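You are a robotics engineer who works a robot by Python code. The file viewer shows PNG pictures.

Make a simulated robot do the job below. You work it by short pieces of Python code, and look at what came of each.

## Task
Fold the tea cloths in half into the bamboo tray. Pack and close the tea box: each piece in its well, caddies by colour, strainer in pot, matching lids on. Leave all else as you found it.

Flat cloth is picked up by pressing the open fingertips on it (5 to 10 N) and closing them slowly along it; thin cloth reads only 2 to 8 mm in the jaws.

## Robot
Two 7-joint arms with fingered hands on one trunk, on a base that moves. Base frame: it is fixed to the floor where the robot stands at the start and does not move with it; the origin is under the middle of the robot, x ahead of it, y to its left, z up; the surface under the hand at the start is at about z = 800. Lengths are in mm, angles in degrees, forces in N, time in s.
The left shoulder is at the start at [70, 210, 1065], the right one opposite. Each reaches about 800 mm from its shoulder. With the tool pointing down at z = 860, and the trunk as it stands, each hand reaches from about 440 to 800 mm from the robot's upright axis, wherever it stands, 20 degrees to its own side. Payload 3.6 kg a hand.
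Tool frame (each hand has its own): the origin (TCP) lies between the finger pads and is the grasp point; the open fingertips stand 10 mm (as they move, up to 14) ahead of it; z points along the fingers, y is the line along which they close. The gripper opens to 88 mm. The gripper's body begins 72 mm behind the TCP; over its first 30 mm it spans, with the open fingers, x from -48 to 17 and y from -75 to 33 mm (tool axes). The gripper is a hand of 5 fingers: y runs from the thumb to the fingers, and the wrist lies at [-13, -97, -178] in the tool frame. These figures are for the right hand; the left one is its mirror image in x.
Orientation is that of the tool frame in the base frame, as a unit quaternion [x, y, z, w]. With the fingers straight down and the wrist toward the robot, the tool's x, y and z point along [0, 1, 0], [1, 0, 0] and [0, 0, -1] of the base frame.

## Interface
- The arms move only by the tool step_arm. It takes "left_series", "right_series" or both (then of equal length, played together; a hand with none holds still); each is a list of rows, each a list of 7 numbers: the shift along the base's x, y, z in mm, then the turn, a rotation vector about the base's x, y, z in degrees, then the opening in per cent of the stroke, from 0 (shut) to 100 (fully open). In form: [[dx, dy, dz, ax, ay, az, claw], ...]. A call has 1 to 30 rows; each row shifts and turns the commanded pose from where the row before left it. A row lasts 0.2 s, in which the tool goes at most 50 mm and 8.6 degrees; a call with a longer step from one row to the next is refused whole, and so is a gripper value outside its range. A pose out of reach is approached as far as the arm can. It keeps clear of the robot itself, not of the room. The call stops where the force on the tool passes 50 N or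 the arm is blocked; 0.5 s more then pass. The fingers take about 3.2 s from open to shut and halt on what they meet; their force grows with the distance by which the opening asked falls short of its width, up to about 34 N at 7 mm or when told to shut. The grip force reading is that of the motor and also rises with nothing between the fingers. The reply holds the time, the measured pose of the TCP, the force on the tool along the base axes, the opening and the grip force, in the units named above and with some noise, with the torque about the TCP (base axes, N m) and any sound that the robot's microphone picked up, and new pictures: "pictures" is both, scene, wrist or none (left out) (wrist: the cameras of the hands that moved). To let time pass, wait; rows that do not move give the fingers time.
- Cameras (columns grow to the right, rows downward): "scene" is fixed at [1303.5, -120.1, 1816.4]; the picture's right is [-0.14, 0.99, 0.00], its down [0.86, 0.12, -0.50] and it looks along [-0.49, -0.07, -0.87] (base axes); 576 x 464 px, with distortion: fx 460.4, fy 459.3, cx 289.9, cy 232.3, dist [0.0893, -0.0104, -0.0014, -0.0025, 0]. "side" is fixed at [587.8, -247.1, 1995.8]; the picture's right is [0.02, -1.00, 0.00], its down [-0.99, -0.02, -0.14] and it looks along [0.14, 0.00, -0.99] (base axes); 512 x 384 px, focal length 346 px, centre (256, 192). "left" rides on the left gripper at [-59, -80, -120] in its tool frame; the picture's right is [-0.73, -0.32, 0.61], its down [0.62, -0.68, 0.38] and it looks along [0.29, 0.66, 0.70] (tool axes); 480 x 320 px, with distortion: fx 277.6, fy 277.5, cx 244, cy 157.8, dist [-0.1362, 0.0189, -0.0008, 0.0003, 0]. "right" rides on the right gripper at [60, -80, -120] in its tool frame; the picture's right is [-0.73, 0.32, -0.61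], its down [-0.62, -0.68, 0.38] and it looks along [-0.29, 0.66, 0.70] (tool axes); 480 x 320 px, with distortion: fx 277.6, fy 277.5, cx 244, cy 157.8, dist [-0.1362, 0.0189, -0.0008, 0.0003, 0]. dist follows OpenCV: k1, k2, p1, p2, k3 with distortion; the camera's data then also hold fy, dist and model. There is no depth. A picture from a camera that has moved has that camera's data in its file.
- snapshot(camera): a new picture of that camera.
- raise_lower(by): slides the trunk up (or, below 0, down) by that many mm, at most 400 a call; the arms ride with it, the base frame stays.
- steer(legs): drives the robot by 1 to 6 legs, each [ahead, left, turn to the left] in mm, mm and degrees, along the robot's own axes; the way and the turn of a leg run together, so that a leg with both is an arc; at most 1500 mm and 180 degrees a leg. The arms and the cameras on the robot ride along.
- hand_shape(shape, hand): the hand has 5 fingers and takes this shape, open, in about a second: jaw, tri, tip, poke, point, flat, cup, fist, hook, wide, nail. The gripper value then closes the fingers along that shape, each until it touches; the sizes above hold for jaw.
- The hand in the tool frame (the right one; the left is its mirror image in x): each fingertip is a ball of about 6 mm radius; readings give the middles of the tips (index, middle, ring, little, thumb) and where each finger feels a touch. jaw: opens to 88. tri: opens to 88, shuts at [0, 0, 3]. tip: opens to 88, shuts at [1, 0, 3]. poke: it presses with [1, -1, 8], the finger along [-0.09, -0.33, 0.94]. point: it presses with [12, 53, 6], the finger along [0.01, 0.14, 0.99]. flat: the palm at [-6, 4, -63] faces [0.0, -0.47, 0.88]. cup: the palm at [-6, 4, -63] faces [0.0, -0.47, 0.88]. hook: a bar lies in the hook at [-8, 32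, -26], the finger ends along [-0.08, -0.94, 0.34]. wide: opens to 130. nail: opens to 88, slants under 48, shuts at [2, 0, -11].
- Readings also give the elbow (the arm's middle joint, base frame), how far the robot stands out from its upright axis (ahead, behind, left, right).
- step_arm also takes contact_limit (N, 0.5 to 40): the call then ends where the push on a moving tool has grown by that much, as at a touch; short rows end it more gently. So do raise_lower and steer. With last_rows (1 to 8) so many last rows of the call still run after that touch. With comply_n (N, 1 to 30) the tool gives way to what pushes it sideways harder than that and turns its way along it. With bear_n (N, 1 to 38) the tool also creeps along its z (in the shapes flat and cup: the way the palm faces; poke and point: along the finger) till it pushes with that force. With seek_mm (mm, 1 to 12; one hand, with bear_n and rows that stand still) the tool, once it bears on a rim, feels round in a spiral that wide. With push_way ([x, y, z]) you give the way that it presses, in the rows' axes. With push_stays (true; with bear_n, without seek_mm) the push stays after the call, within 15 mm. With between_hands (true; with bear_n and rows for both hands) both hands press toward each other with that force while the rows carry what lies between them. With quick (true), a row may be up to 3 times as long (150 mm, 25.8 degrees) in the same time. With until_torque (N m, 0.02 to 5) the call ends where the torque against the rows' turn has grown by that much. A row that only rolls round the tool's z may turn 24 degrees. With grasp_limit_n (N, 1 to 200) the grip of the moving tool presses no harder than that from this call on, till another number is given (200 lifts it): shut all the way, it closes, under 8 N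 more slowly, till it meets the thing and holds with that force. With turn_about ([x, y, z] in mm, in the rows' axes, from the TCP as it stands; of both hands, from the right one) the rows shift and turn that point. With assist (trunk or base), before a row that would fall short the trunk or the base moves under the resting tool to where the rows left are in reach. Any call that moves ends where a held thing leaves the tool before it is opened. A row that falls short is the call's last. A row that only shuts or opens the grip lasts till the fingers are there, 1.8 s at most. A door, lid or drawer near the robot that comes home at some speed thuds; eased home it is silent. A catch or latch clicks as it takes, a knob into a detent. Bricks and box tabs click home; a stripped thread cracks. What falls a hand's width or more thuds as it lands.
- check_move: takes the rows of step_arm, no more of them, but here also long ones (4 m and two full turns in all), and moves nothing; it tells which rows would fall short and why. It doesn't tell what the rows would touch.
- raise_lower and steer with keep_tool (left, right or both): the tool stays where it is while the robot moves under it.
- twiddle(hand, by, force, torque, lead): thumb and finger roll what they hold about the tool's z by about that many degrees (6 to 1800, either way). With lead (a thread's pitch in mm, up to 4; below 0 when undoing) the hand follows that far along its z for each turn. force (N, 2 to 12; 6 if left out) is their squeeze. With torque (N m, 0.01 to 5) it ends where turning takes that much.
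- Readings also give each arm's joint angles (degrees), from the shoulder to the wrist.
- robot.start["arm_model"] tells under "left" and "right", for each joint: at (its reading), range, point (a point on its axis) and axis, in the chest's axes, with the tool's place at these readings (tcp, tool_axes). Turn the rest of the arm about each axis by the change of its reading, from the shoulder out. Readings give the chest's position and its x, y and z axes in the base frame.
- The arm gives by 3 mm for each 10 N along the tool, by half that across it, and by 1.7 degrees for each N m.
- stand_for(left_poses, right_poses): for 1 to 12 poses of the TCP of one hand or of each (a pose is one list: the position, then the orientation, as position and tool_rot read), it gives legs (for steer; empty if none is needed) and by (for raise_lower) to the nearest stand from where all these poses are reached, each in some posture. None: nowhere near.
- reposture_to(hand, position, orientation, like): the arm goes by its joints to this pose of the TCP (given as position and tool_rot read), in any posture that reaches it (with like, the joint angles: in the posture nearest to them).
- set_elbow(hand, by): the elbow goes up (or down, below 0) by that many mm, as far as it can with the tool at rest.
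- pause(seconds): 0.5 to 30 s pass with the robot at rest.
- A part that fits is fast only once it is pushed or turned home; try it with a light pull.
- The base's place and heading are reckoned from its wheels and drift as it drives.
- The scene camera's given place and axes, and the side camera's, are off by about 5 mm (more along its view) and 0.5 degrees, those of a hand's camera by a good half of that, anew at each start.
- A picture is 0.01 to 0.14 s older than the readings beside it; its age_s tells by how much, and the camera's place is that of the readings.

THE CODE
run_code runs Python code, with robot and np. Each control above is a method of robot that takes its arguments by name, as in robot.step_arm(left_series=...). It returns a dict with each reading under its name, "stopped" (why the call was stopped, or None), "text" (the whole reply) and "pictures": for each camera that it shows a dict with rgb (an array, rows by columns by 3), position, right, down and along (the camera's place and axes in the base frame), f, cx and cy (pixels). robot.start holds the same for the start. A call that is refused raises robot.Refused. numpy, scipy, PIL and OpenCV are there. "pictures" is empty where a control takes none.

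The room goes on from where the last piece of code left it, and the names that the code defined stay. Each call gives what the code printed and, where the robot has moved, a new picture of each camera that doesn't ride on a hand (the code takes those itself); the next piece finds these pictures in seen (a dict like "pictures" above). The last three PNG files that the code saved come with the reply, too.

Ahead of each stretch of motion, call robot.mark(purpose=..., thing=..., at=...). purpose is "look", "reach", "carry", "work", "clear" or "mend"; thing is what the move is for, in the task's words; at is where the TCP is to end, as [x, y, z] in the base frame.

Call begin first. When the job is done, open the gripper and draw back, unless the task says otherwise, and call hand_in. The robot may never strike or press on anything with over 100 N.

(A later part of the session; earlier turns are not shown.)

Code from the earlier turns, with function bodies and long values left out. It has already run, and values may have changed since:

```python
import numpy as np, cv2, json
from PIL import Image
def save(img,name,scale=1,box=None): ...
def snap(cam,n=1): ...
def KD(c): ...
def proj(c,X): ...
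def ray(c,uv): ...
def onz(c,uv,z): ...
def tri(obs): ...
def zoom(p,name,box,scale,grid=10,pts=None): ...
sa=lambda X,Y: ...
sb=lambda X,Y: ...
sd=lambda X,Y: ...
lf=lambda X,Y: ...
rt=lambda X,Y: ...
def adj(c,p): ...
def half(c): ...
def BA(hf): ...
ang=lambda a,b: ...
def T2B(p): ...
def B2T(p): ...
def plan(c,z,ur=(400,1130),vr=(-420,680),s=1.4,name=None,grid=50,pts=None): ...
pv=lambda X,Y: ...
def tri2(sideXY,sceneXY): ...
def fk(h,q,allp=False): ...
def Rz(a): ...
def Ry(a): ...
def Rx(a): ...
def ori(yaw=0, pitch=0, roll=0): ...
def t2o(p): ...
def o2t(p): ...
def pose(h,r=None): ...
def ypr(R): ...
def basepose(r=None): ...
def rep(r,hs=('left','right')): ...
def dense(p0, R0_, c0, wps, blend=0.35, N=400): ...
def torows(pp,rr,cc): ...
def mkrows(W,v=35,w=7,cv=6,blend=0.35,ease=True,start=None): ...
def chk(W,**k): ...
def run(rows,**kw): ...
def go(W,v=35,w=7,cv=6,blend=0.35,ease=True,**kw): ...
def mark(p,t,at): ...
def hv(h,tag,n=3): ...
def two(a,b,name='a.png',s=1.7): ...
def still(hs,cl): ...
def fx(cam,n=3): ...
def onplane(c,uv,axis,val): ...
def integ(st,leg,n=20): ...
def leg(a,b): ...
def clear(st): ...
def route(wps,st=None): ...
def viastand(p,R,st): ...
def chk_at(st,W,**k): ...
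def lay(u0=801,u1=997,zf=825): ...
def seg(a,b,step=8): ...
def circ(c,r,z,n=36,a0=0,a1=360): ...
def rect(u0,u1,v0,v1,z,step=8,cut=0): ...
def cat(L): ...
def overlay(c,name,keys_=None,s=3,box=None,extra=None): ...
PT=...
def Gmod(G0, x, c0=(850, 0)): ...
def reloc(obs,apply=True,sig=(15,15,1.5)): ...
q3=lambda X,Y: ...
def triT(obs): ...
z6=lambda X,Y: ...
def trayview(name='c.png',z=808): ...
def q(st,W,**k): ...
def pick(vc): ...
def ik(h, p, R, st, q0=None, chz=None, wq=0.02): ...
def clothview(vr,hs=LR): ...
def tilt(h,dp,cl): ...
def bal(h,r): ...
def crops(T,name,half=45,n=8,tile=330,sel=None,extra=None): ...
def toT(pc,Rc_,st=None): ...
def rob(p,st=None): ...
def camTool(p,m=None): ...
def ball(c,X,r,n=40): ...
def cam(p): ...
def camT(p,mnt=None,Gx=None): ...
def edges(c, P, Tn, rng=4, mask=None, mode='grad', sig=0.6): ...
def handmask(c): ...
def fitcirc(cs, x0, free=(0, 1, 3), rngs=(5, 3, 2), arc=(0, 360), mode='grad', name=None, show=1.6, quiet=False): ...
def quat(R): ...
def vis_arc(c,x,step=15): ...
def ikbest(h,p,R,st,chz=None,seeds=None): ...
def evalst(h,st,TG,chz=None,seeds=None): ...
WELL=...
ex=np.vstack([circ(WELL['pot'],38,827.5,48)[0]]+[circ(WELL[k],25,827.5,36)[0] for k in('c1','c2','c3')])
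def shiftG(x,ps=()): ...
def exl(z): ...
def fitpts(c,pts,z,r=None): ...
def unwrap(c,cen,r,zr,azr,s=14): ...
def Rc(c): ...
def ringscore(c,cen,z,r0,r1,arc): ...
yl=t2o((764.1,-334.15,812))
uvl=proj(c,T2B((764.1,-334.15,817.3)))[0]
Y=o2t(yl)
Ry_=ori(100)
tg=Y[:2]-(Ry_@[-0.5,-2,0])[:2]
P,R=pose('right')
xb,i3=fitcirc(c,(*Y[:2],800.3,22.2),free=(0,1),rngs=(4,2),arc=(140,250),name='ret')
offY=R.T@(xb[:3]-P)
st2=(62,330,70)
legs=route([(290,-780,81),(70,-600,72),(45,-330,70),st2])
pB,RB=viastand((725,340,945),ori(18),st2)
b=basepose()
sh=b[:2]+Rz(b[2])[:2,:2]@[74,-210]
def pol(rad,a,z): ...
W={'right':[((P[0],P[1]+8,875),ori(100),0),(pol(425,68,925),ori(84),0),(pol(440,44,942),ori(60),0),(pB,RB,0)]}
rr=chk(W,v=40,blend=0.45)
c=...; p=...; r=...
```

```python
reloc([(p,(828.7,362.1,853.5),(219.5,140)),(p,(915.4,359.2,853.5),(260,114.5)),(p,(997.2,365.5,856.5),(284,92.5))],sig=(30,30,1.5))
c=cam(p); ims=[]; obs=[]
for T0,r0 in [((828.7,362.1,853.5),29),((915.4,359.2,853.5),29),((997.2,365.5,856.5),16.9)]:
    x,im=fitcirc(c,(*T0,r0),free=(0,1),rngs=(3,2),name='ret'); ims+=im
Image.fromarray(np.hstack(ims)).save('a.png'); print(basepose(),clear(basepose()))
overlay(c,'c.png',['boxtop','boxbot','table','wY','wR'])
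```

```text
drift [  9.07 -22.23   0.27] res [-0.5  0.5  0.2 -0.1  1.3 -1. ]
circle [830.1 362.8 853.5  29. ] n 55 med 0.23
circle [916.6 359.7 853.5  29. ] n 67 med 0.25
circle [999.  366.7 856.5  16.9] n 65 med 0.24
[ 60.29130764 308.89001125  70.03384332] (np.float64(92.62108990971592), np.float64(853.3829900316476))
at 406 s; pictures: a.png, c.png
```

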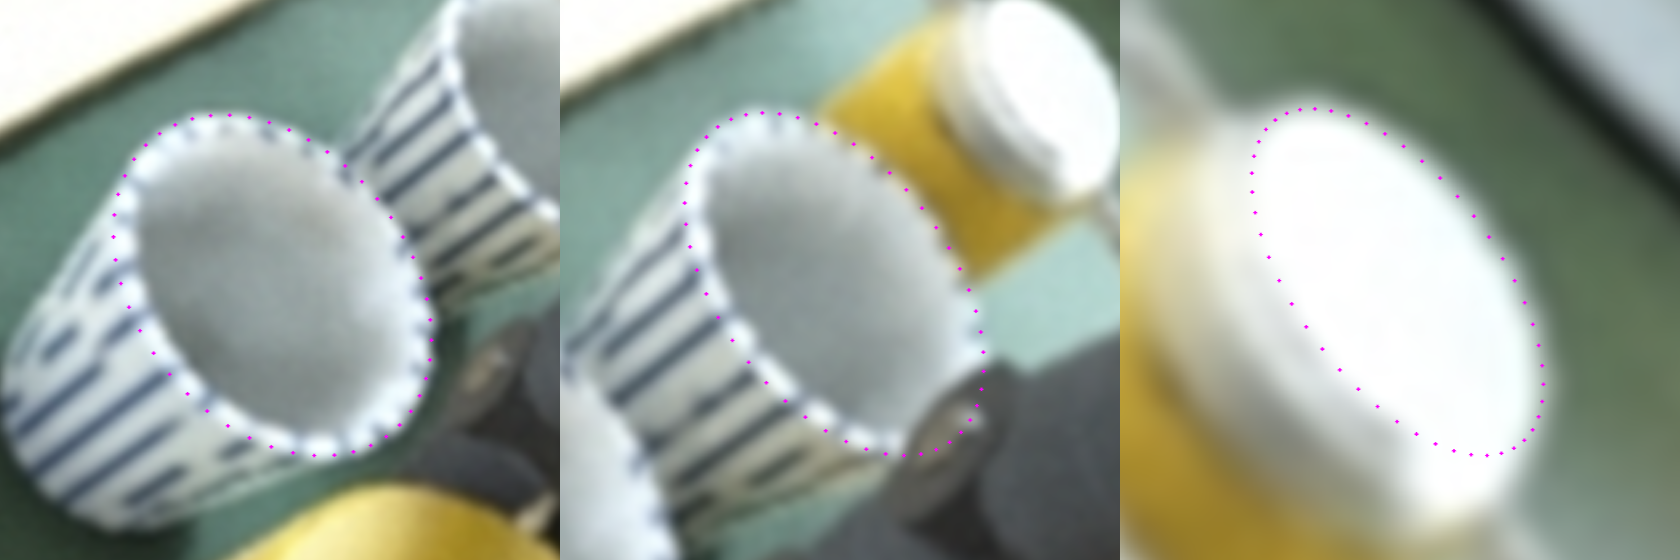

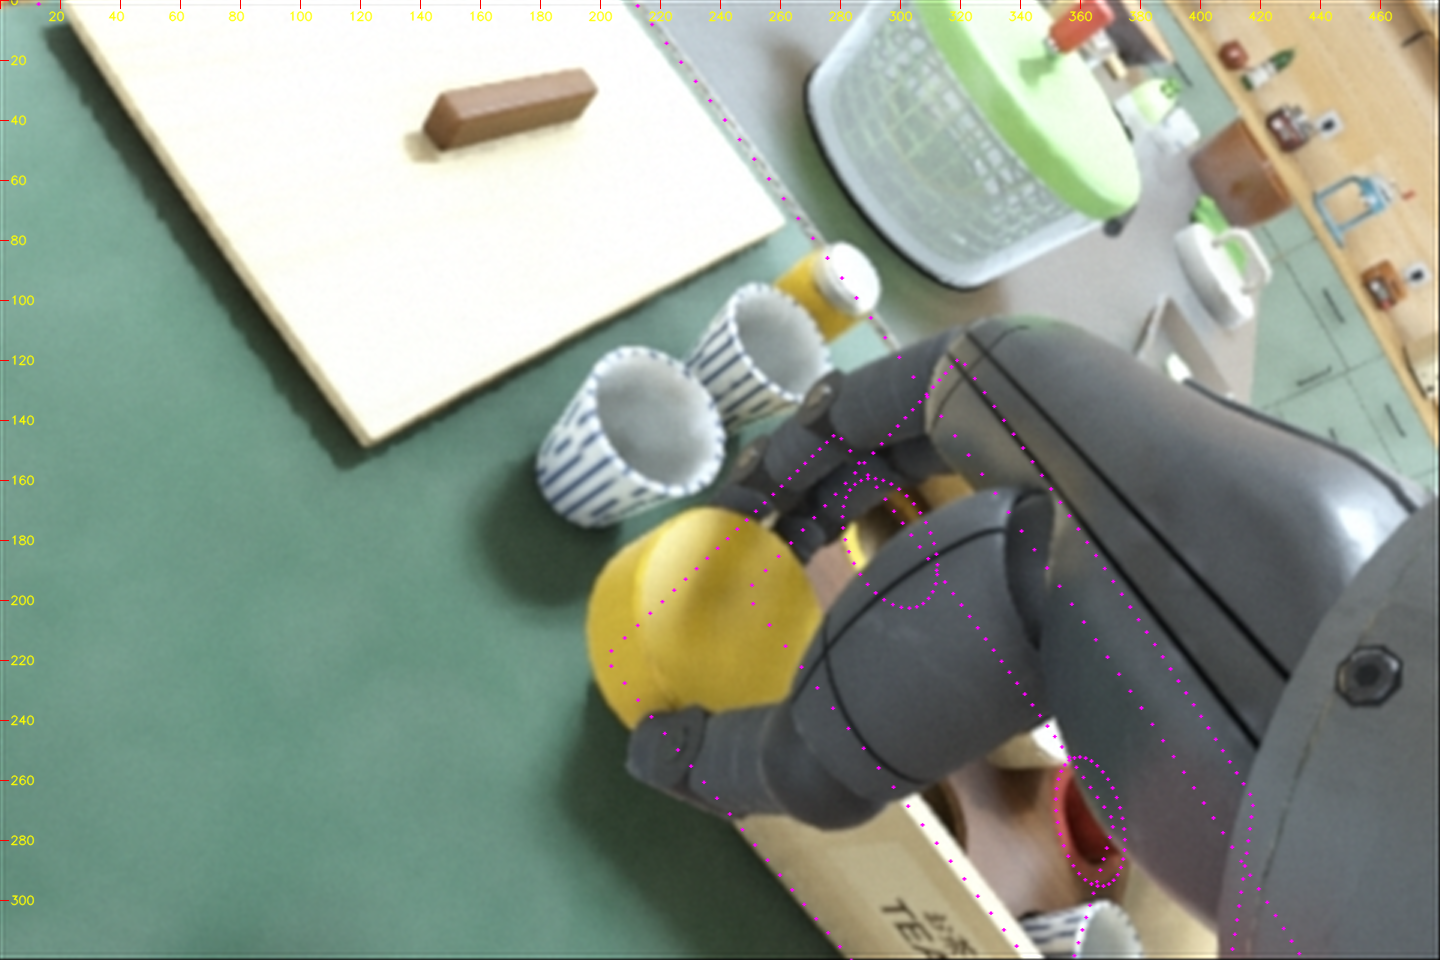

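```python
legs=route([(112,333,70)])
mark('carry','yellow lid',(998,366,857))
r=rep(robot.steer(legs=legs))
Rv=ori(15); YC=np.array([998.5,366.3]); tg=YC-(Rv@offY)[:2]
W={'right':[((tg[0]-40,tg[1]-2,930),Rv,0),((*tg,892),Rv,0)]}
rr=chk({'right':W['right']+[((*tg,837),Rv,0)]},v=30,blend=0.45)
if 'every row is in reach' in rr['text']:
    r=go(W,v=30,blend=0.45)
    p=hv('right','yellid2'); c=cam(p); P,R=pose('right'); f=P+R@offY
    xb,i1=fitcirc(c,(*f,22.2),free=(0,1),rngs=(3,2),arc=(55,170),name='ret'); print(R.T@(xb[:3]-P))
    xf,i2=fitcirc(c,(*YC,800.3,21.7),free=(0,1),rngs=(6,3,2),arc=(65,215),name='ret')
    xs,i3=fitcirc(c,(xf[0],xf[1],845,21.7),free=(0,1),rngs=(2,2),arc=(65,215),name='ret')
    xn,i4=fitcirc(c,(xf[0],xf[1],856.5,16.7),free=(0,1),rngs=(1.5,1.5),arc=(95,215),name='ret')
    Image.fromarray(np.vstack([np.hstack(i1+i2),np.hstack(i3+i4)])).save('a.png'); overlay(c,'c.png',['boxtop','boxbot','table','wY','wR'])
```

```text
[ 40. -40.  -0.] clear [ 41. 856.]
t 408.1 stopped None base [115.2 334.6  70.3] chest z 1064.3
  left [-50.6 860.7 965.3] ypr [70.5 -0.   0. ] F [-0.2  0.2  0.1] M [-0.02, -0.02, -0.01] w 23.1 gf 0.0 q [ 125.   87. -109.  128.   76.  -74.   44.]
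  right [773.8 344.8 945.3] ypr [17.5  0.2  0. ] F [ 1.7  0.9 -0.6] M [-0.03, 0.2, -0.01] w 33.0 gf 20.0 q [ 67. 135. -72. 119.  78. -56.  48.]
  * right_touch [[7.3, 22.0, 2.8], [-5.8, 21.3, 4.3], None, None, [-0.1, -19.9, 1.6]]
12 rows: every row is in reach
right fingertips at the last pose, as now bent (base frame): [[1085.0, -4.0, 834.0], [1082.0, -19.0, 832.0], [1053.0, -29.0, 891.0], [1051.0, -39.0, 895.0], [1034.0, -6.0, 835.0]]
t 411.6 stopped None base [115.2 334.6  70.3] chest z 1064.2
  right [999.6 366.2 891.4] ypr [15.1  0.  -0.2] F [ 0.1  0.5 -0.4] M [-0.05, 0.01, -0.02] w 33.0 gf 20.0 q [ 63.  93. -65.  46.  86. -53.  11.]
  * right_touch [[7.2, 21.3, 3.5], [-5.5, 21.0, 4.5], None, None, [0.0, -21.5, 2.0]]
  * right joints allow a turn about the tool's z of [60.0, -20.0]
circle [999.1 367.1 879.8  22.2] n 69 med 0.22
[ 0.9849007  -0.23706772 11.60047664]
circle [1000.8  366.3  800.3   21.7] n 72 med 0.22
circle [1000.8  365.7  845.    21.7] n 72 med 0.2
circle [1000.8  365.9  856.5   16.7] n 61 med 0.25
at 412 s; pictures: scene, side, a.png, c.png
```

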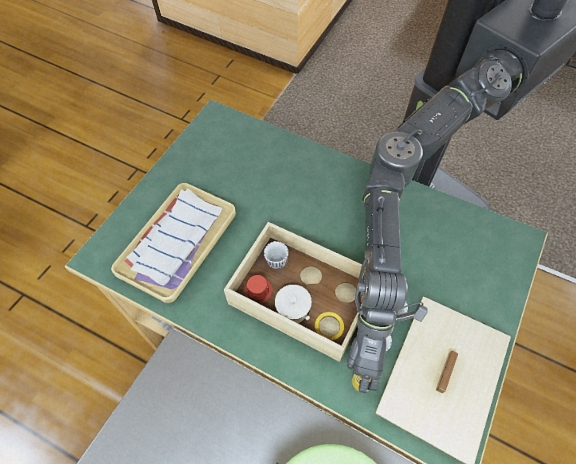

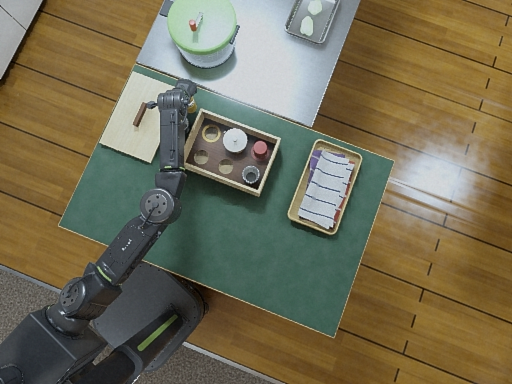

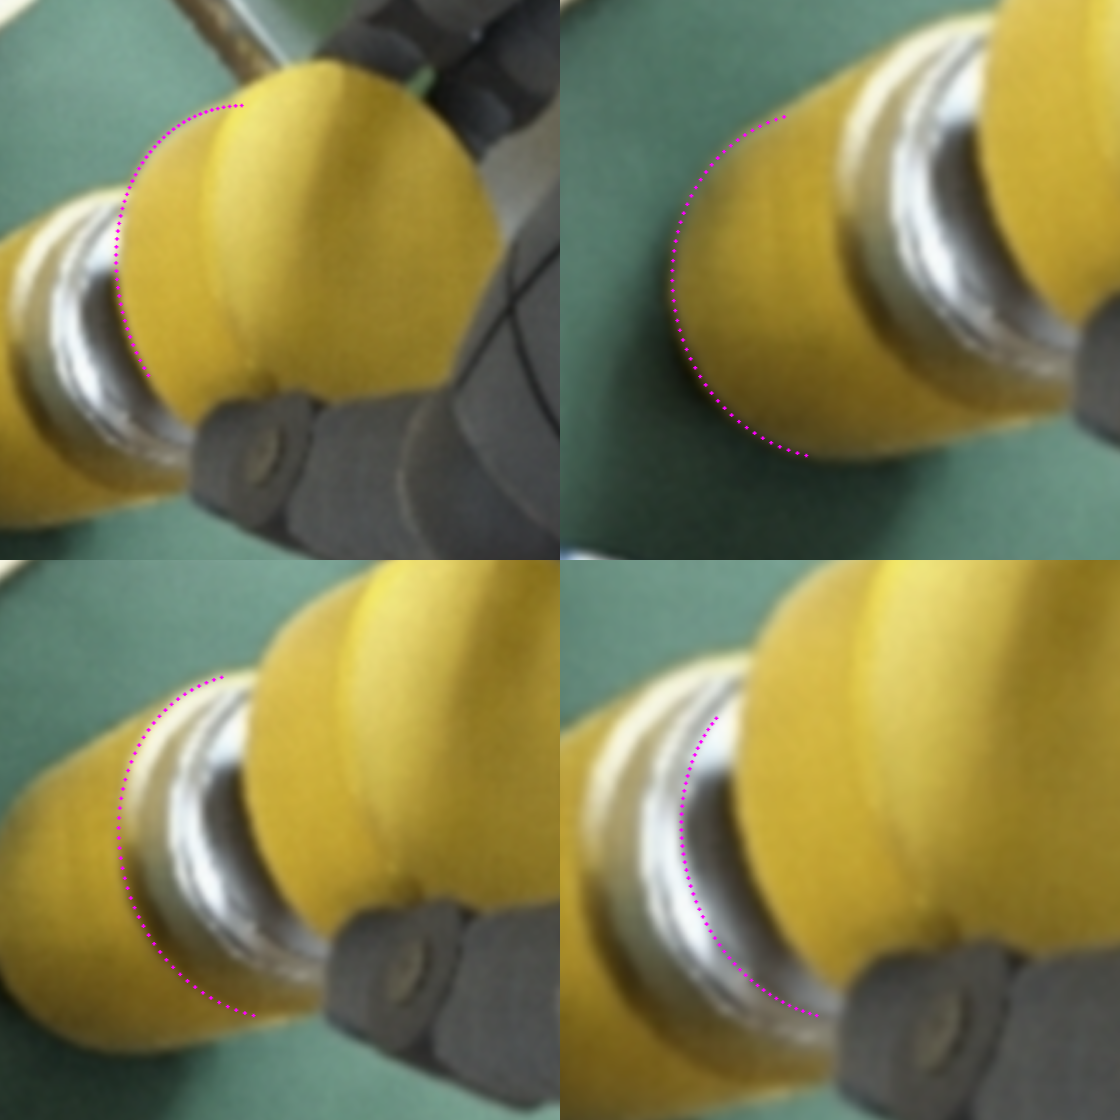

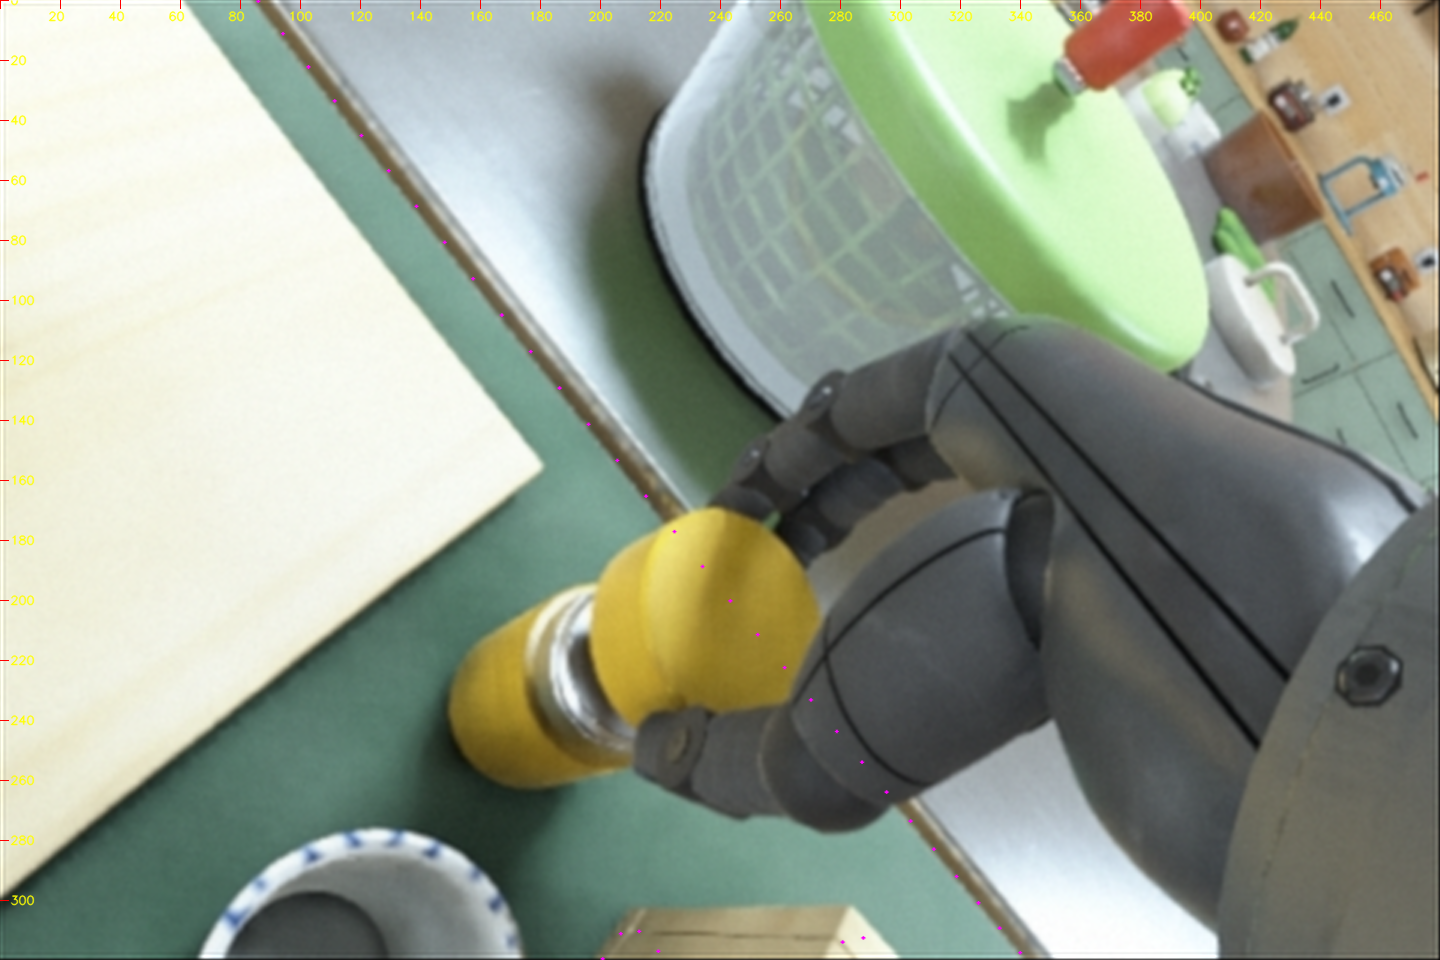

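```python
tg=P[:2]+np.array([1.6,-1.1])
mark('work','yellow lid',(*tg,857))
r=go({'right':[((*tg,878),Rv,0),((*tg,853),Rv,0)]},v=4,contact_limit=4)
P,R=pose('right')
if P[2]<860:
    r=run(still(['right'],[0]*6),bear_n=12)
p=hv('right','yellid3'); c=cam(p); zoom(c,'b.png',(140,160,290,290),7,10)
```

```text
t 414.6 stopped stopped in row 12 (right hand): the force on the tool changed by as much as was asked; the commanded pose now lies on the row's line, as far along as the tool got base [115.2 334.6  70.3] chest z 1064.1
  right [1001.   365.5  857.6] ypr [15.1  0.1 -0.1] F [ 0.9 -0.1  0.5] M [0.03, 0.05, 0.05] w 33.2 gf 20.2 q [ 59.  92. -69.  45.  92. -47.  10.]
  * right_touch [[6.8, 21.2, 3.3], [-5.9, 21.0, 4.1], None, None, [0.0, -22.1, 2.0]]
  * right joints allow a turn about the tool's z of [60.0, -20.0]
  * stopped in row 12 (right hand) the force on the tool changed by as much as was asked; the commanded pose now lies on the row's line, as far along as the tool got
t 415.9 stopped None base [115.2 334.6  70.3] chest z 1064.4
  right [1000.3  365.5  856.4] ypr [15.   0.4 -0.1] F [ 3.3  0.5 11.6] M [-0.05, 0.05, -0.03] w 33.5 gf 19.2 q [ 58.  92. -70.  45.  93. -46.  10.]
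  * left_mean force [0.17, 0.03, -0.51]
  * right_mean force [2.15, -0.21, 8.58]
  * right_touch [[7.2, 21.4, 2.9], [-6.2, 21.4, 3.8], None, None, [0.6, -21.1, 1.4]]
  * right joints allow a turn about the tool's z of [60.0, -20.0]
at 416 s; pictures: scene, side, b.png
```

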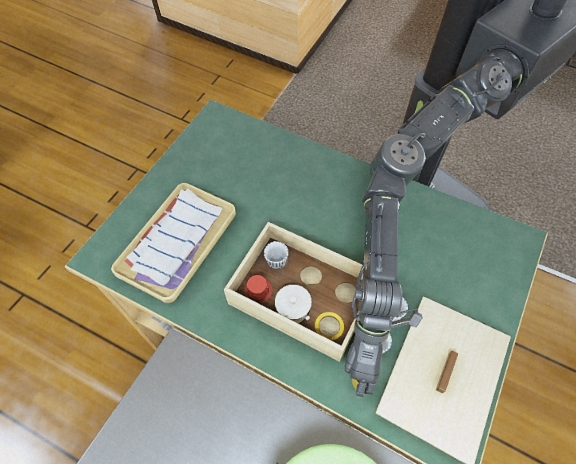

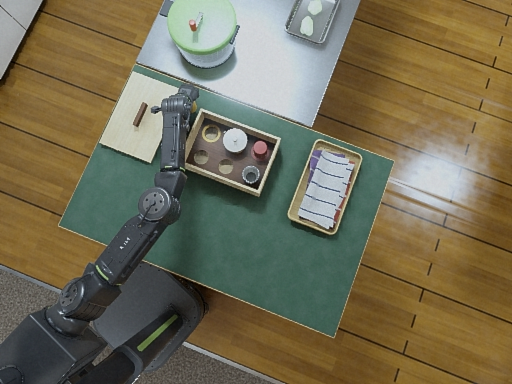

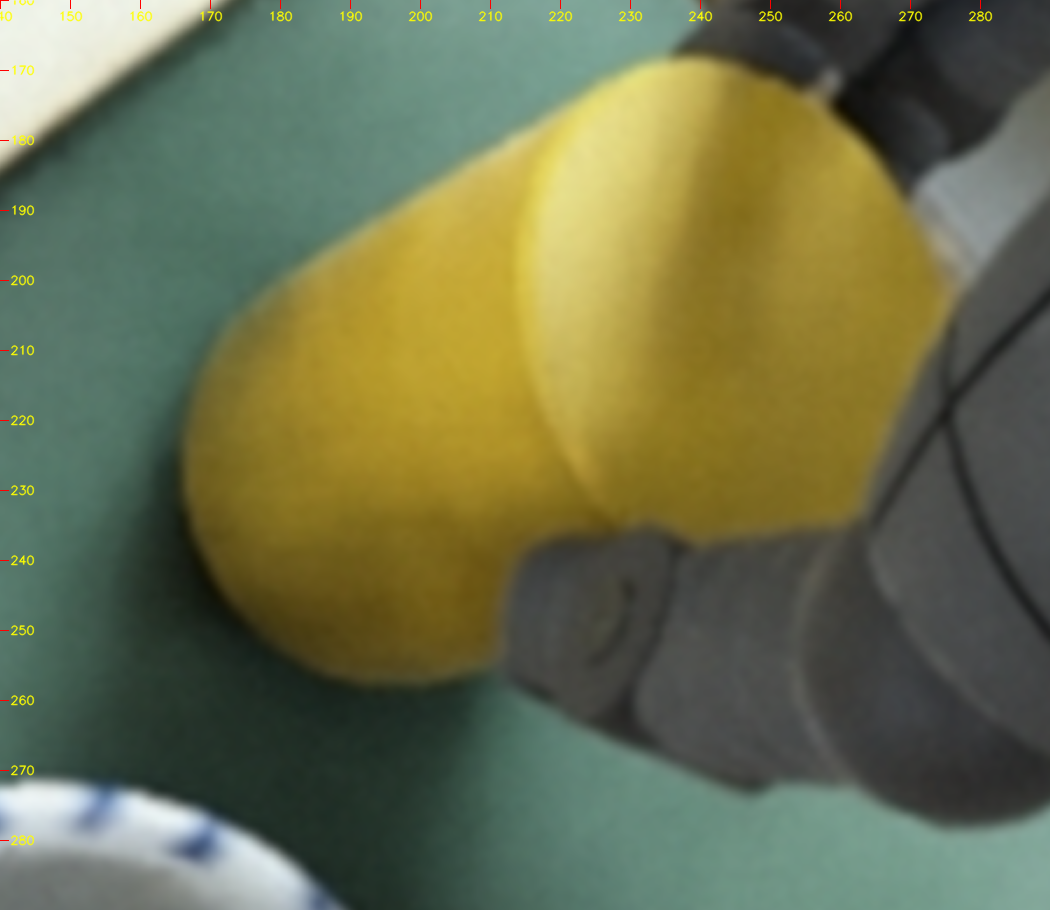

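```python
mark('reach','yellow caddy',(1001,365.6,838))
r=run({'right':[[0,0,3.5,0,0,0,0],[0,0,2.5,0,0,0,0]]})
r=run(still(['right'],[60]))
P,R=pose('right'); tg=np.array([1000.9,365.8])-(Rv@[0,-0.7,0])[:2]
r=go({'right':[((*tg,838),Rv,60)]},v=6,contact_limit=4)
assert not r['stopped']
r=run(still(['right'],[0,0]),grasp_limit_n=14)
p=hv('right','yelcad1'); c=cam(p); P,R=pose('right')
x1,i1=fitcirc(c,(1000.9,365.8,800.3,21.7),free=(0,1),rngs=(3,2),arc=(60,180),name='ret'); offYC=R.T@(x1[:3]-P); print(offYC,r['right_fingertips'])
zoom(c,'b.png',(150,150,300,290),7,10)
```

```text
t 416.6 stopped None base [115.2 334.6  70.3] chest z 1064.2
  right [1000.9  365.6  857.1] ypr [15.   0.1 -0.1] F [-0.4 -0.3  2.7] M [-0.01, -0.09, -0.01] w 33.5 gf 20.6 q [ 58.  92. -69.  45.  92. -46.  10.]
  * right_touch [[6.9, 21.4, 3.2], [-6.4, 20.0, 4.3], None, None, [-0.2, -20.6, 2.1]]
  * right joints allow a turn about the tool's z of [60.0, -20.0]
t 418.3 stopped None base [115.2 334.6  70.3] chest z 1064.3
  right [1001.   365.7  856.2] ypr [15.1  0.  -0.2] F [0.8 0.2 0.2] M [0.01, 0.11, 0.02] w 52.0 gf 0.0 q [ 58.  92. -69.  45.  92. -46.  10.]
  * left_mean force [-0.23, 0.37, -0.35]
  * right_mean force [0.17, 0.0, 0.78]
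  * right joints allow a turn about the tool's z of [60.0, -20.0]
t 419.8 stopped None base [115.2 334.6  70.3] chest z 1064.3
  right [1001.6  366.2  838.5] ypr [14.6 -0.3  0.4] F [ 0.6  0.7 -0.2] M [-0.05, 0.08, -0.01] w 52.0 gf 0.1 q [ 57.  91. -71.  43.  95. -44.  10.]
  * right joints allow a turn about the tool's z of [60.0, -20.0]
t 421.5 stopped None base [115.2 334.6  70.3] chest z 1064.3
  right [1001.6  366.1  838.5] ypr [14.6 -0.3  0.4] F [ 0.3  0.3 -0.6] M [-0.04, 0.01, -0.01] w 35.7 gf 13.3 q [ 57.  91. -71.  43.  95. -44.  10.]
  * left_mean force [-0.26, 0.35, -0.33]
  * right_mean force [0.53, 0.36, -0.36]
  * right_touch [[5.8, 20.9, 3.1], [-7.1, 20.9, 2.5], None, None, [-1.4, -21.2, 2.6]]
  * right joints allow a turn about the tool's z of [60.0, -20.0]
circle [1001.5  366.   800.3   21.7] n 68 med 0.24
[-3.21003157e-01  1.68543791e-02  3.81990245e+01] [[8.7, 24.1, 3.2], [-7.5, 23.9, 3.2], [-21.3, -6.9, -51.6], [-30.0, -7.8, -57.2], [-0.1, -25.2, 1.6]]
at 422 s; pictures: scene, side, b.png
```

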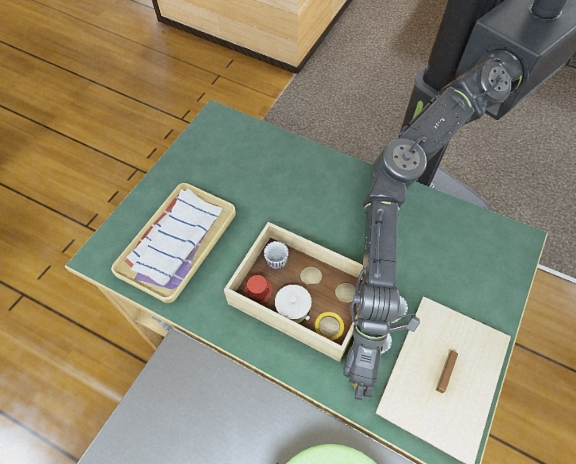

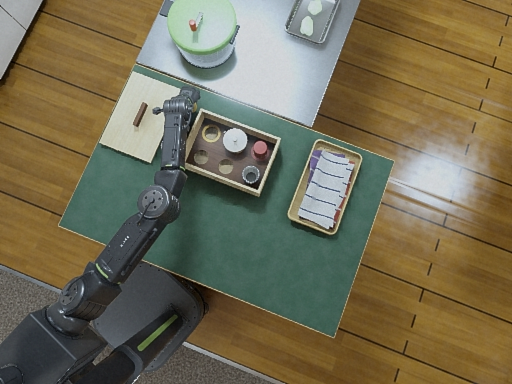

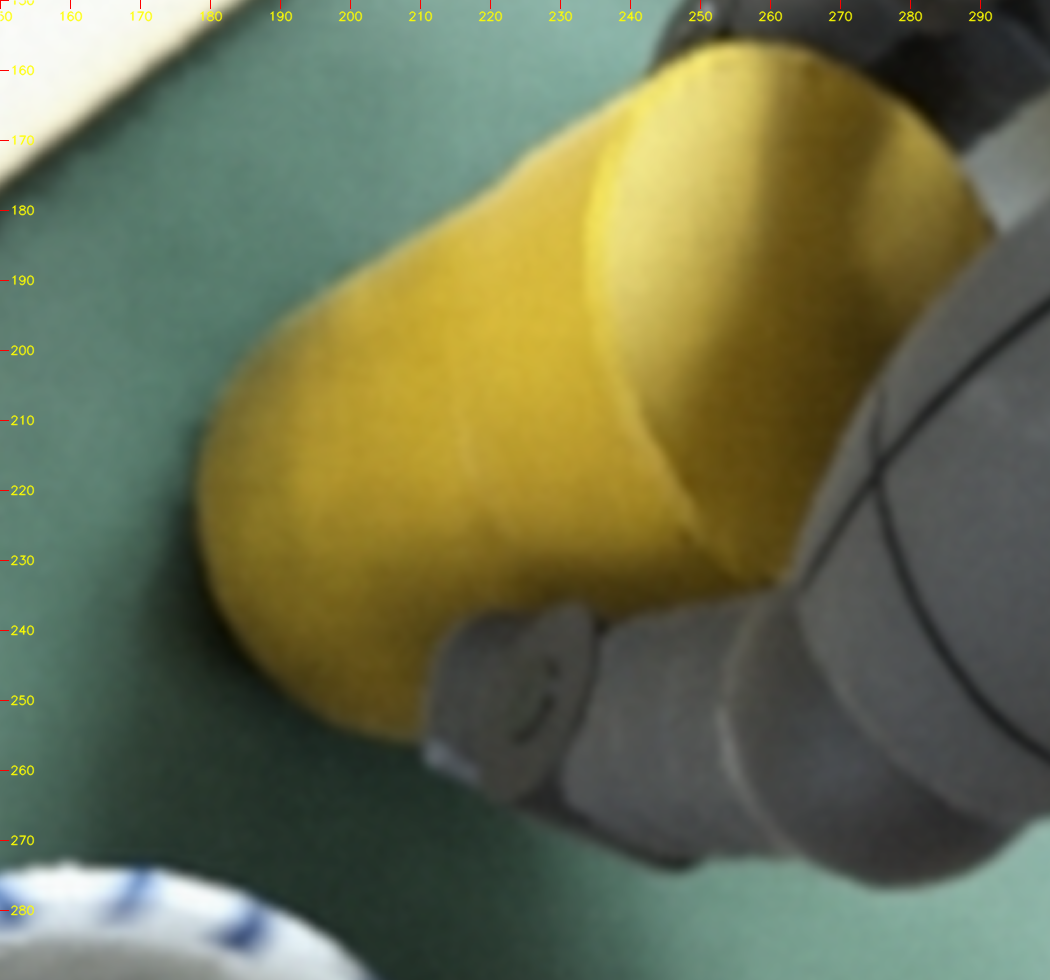

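```python
Rw=ori(38); tg=WELL['yel']+[2.5,0.5]-(Rw@offYC)[:2]
mark('carry','yellow caddy',(*tg,846))
W={'right':[((P[0],P[1]+1,936),Rv,0),((965,305,946),ori(28),0),((*tg,938),Rw,0),((*tg,895),Rw,0)]}
rr=chk({'right':W['right']+[((*tg,845),Rw,0)]},v=26,blend=0.3)
if 'every row is in reach' in rr['text']:
    r=go(W,v=26,blend=0.3)
    p=hv('right','yelcad2'); c=cam(p); P,R=pose('right'); f=P+R@offYC
    x3,i3=fitcirc(c,(*(WELL['yel']+[2.5,0.5]),828,32.4),free=(0,1),rngs=(4,3,2),arc=(70,260),name='ret')
    x4,i4=fitcirc(c,(*f,21.7),free=(0,1),rngs=(3,2),arc=(85,200),name='ret'); print('foot now',x4,R.T@(x4[:3]-P))
    Image.fromarray(np.hstack(i3+i4)).save('a.png'); overlay(c,'c.png',['boxtop','wR','wY'],extra=ex)
```

```text
15 rows: every row is in reach
right fingertips at the last pose, as now bent (base frame): [[977.0, -75.0, 841.0], [981.0, -91.0, 841.0], [956.0, -112.0, 896.0], [958.0, -121.0, 900.0], [932.0, -98.0, 842.0]]
t 424.7 stopped None base [115.2 334.6  70.3] chest z 1064.3
  right [931.7 253.6 894.4] ypr [38.4  0.3  0. ] F [ 0.2  0.6 -0.5] M [-0.07, 0.06, 0.0] w 35.5 gf 14.3 q [ 80. 115. -87.  60. 114. -53. -29.]
  * right_touch [[6.1, 20.7, 2.4], [-6.4, 20.9, 3.0], None, None, [0.0, -20.6, 1.5]]
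  * right joints allow a turn about the tool's z of [100.0, -30.0]
circle [931.6 253.3 828.   32.4] n 72 med 0.0
circle [932.1 253.6 856.2  21.7] n 68 med 0.2
foot now [932.11970372 253.57255299 856.2011943   21.7       ] [-0.32643896  0.08622326 38.19932648]
at 425 s; pictures: scene, side, a.png, c.png
```

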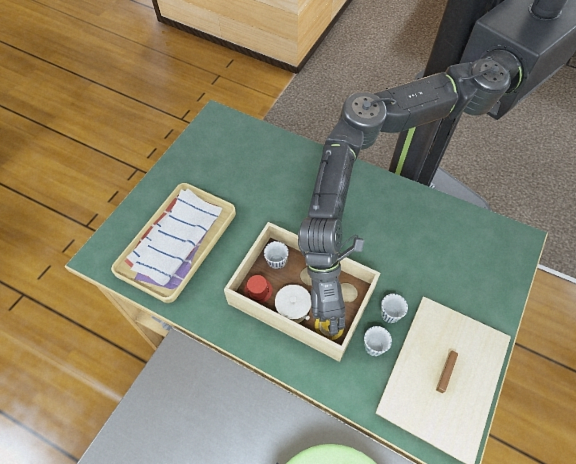

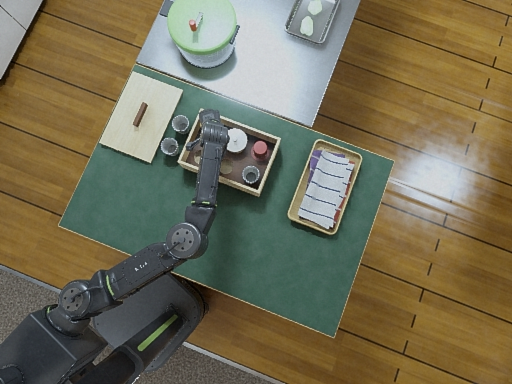

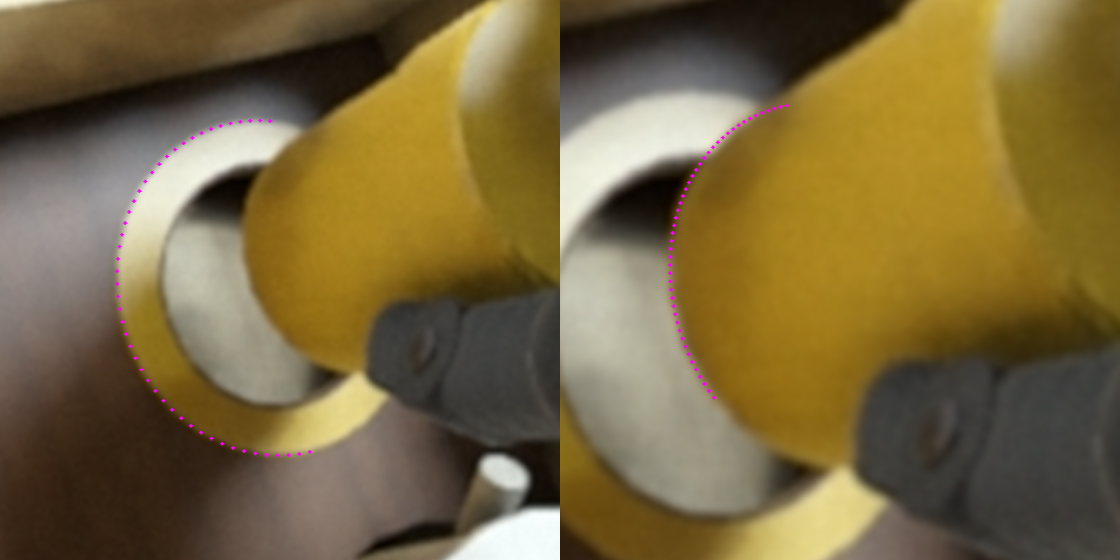

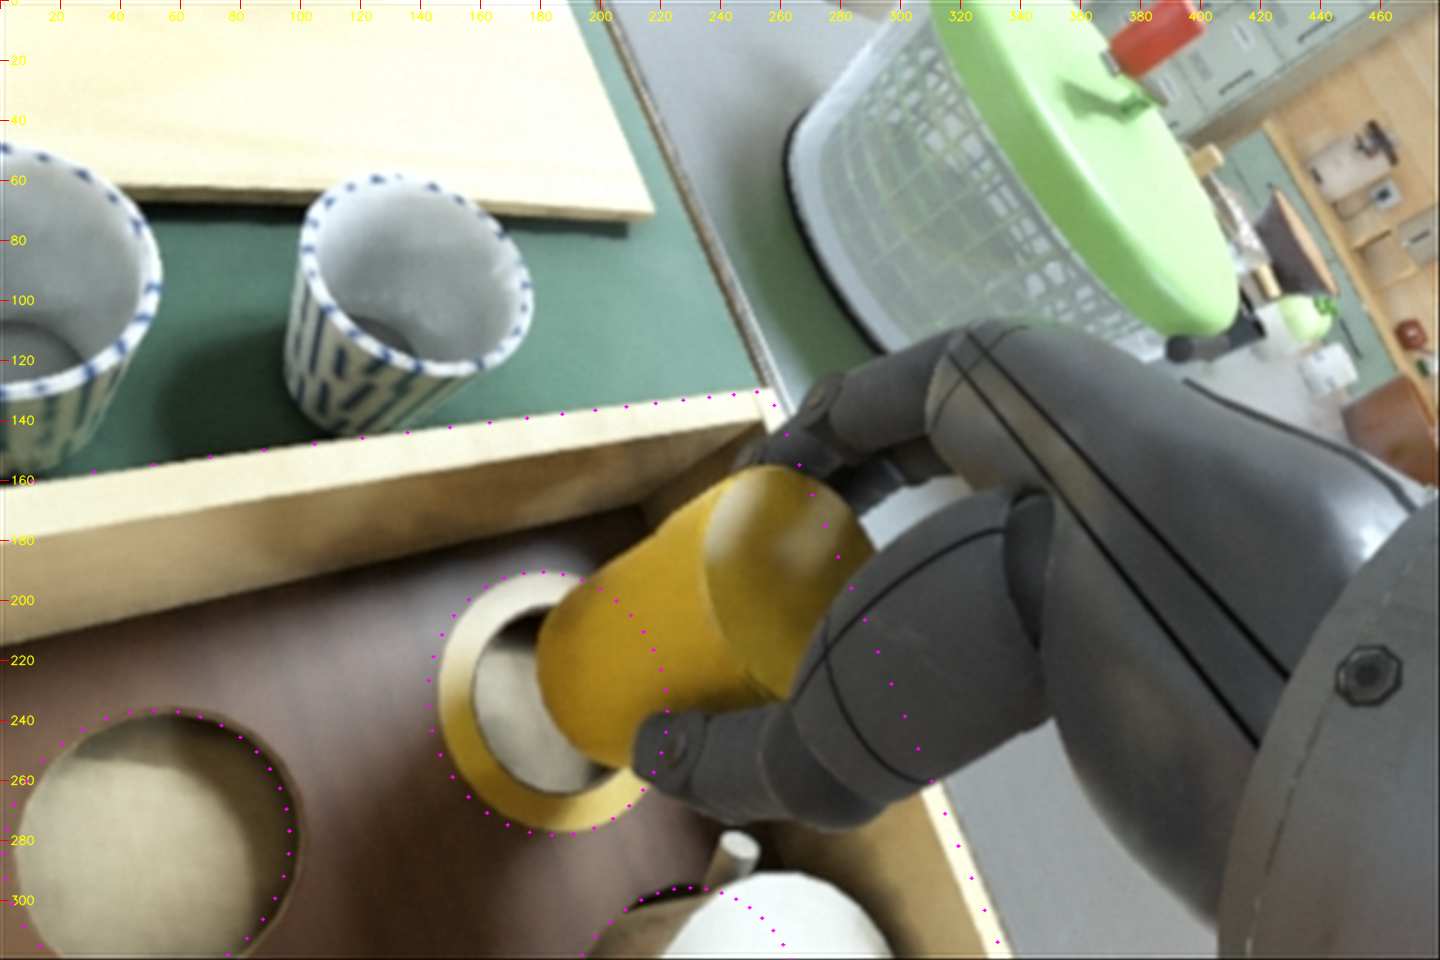

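```python
xw=fitcirc(c,(840.5,253.4,827.5,25.4),free=(0,1,3),rngs=(3,2))
shiftG((-2.4,0.3,0),[p]); c=cam(p); P,R=pose('right')
xc3=fitcirc(c,(916,360,853.5,29),free=(0,1),rngs=(4,2)); xc2=fitcirc(c,(829.5,363,853.5,29),free=(0,1),rngs=(4,2))
tg=P[:2]+np.array([-0.5,-0.2])
mark('carry','yellow caddy',(*tg,846))
r=go({'right':[((*tg,878),Rw,0),((*tg,842),Rw,0)]},v=5,contact_limit=4)
p=hv('right','yelcad3'); zoom(cam(p),'c.png',(120,100,340,320),4,20)
```

```text
circle [840.3 253.2 827.5  25.2] n 50 med 0.51
circle [915.8 359.6 853.5  29. ] n 67 med 0.23
circle [828.6 362.4 853.5  29. ] n 34 med 0.21
t 427.9 stopped stopped in row 13 (right hand): the force on the tool changed by as much as was asked; the commanded pose now lies on the row's line, as far along as the tool got base [112.8 334.9  70.3] chest z 1064.2
  right [928.6 253.8 846.6] ypr [37.8  0.2 -0. ] F [0.9 0.5 0.8] M [-0.03, 0.11, 0.01] w 35.5 gf 14.2 q [ 85. 114. -98.  60. 117. -47. -32.]
  * right_touch [[6.2, 20.7, 3.5], [-6.7, 21.5, 2.6], None, None, [-0.5, -20.6, 1.0]]
  * right joints allow a turn about the tool's z of [100.0, -30.0]
  * stopped in row 13 (right hand) the force on the tool changed by as much as was asked; the commanded pose now lies on the row's line, as far along as the tool got
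at 428 s; pictures: scene, side, c.png
```

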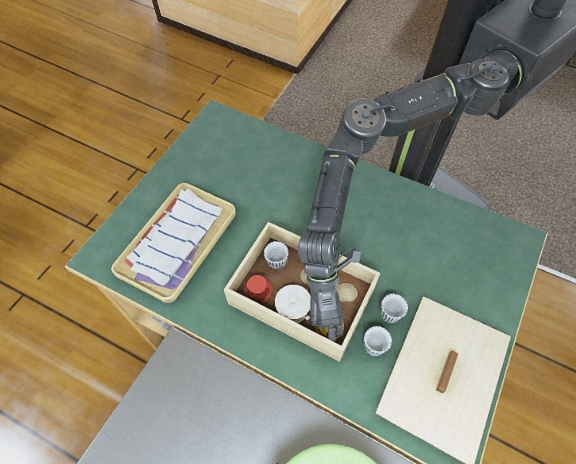

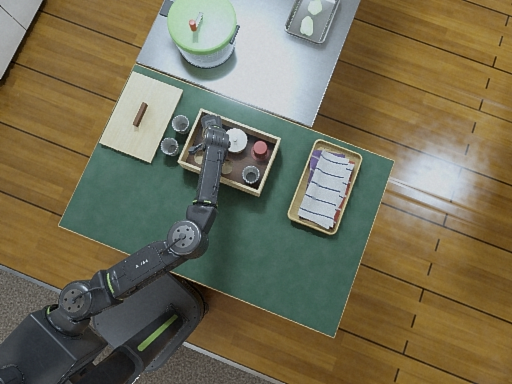

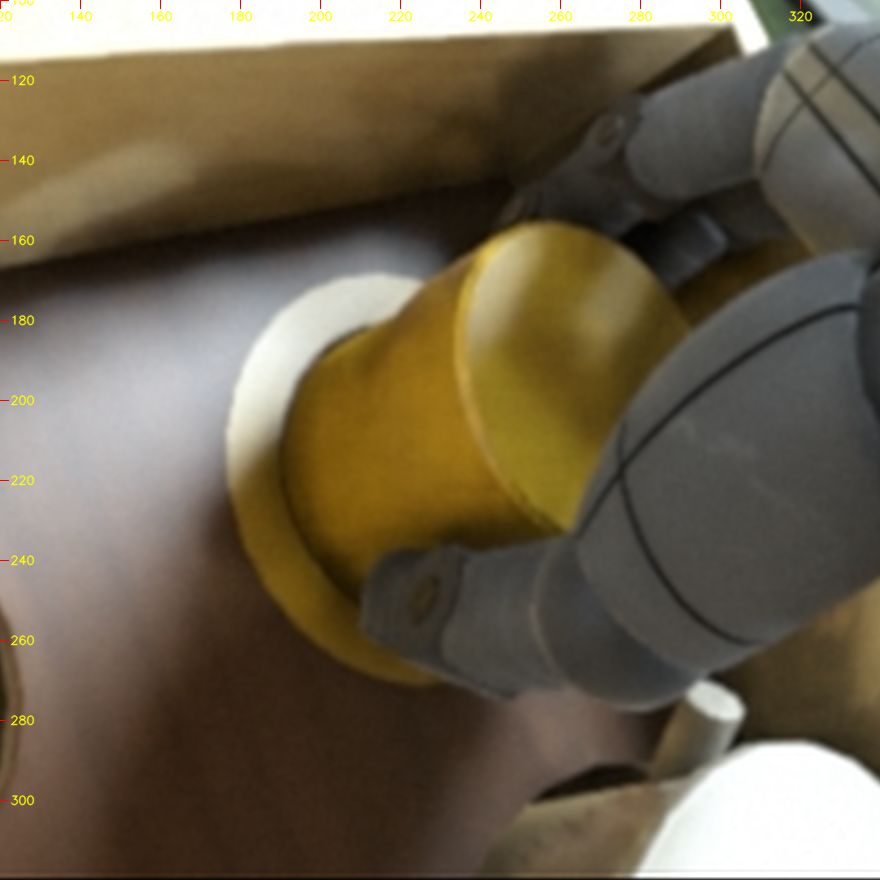

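```python
P,R=pose('right')
mark('clear','yellow caddy',(P[0],P[1],912))
r=run(still(['right'],[60]))
Rcup=ori(15)
mark('reach','cup',(915.8,359.6,849))
W={'right':[((P[0],P[1],914),Rw,60),((921,315,918),ori(24),74),((915.8,359.6,898),Rcup,82)]}
r=go(W,v=22,blend=0.35)
p=hv('right','cup3a'); c=cam(p)
xt,i1=fitcirc(c,(915.8,359.6,853.5,29),free=(0,1,3),rngs=(4,3,2),name='ret')
Image.fromarray(np.hstack(i1)).save('a.png'); overlay(c,'c.png',['boxtop','wY'])
```

```text
t 430.2 stopped None base [112.9 334.9  70.3] chest z 1064.4
  right [928.5 253.7 846.4] ypr [37.8  0.3 -0. ] F [ 0.  -0.1  3.9] M [-0.1, -0.01, -0.02] w 54.4 gf 0.1 q [ 85. 114. -98.  60. 117. -47. -32.]
  * left_mean force [-0.21, -0.07, -0.36]
  * right_mean force [-0.98, 0.28, 0.81]
  * right_touch [None, None, [-22.0, 6.6, -24.8], None, None]
  * right joints allow a turn about the tool's z of [100.0, -30.0]
t 432.6 stopped None base [112.8 334.9  70.3] chest z 1064.3
  right [915.7 360.7 896.3] ypr [15.  -0.6 -0.1] F [ 0.6  0.9 -0.2] M [-0.06, 0.08, -0.02] w 72.6 gf 0.0 q [ 59. 112. -73.  81.  84. -48.  33.]
  * right joints allow a turn about the tool's z of [50.0, -60.0]
circle [915.7 360.5 853.5  29. ] n 56 med 0.08
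at 433 s; pictures: scene, side, a.png, c.png
```

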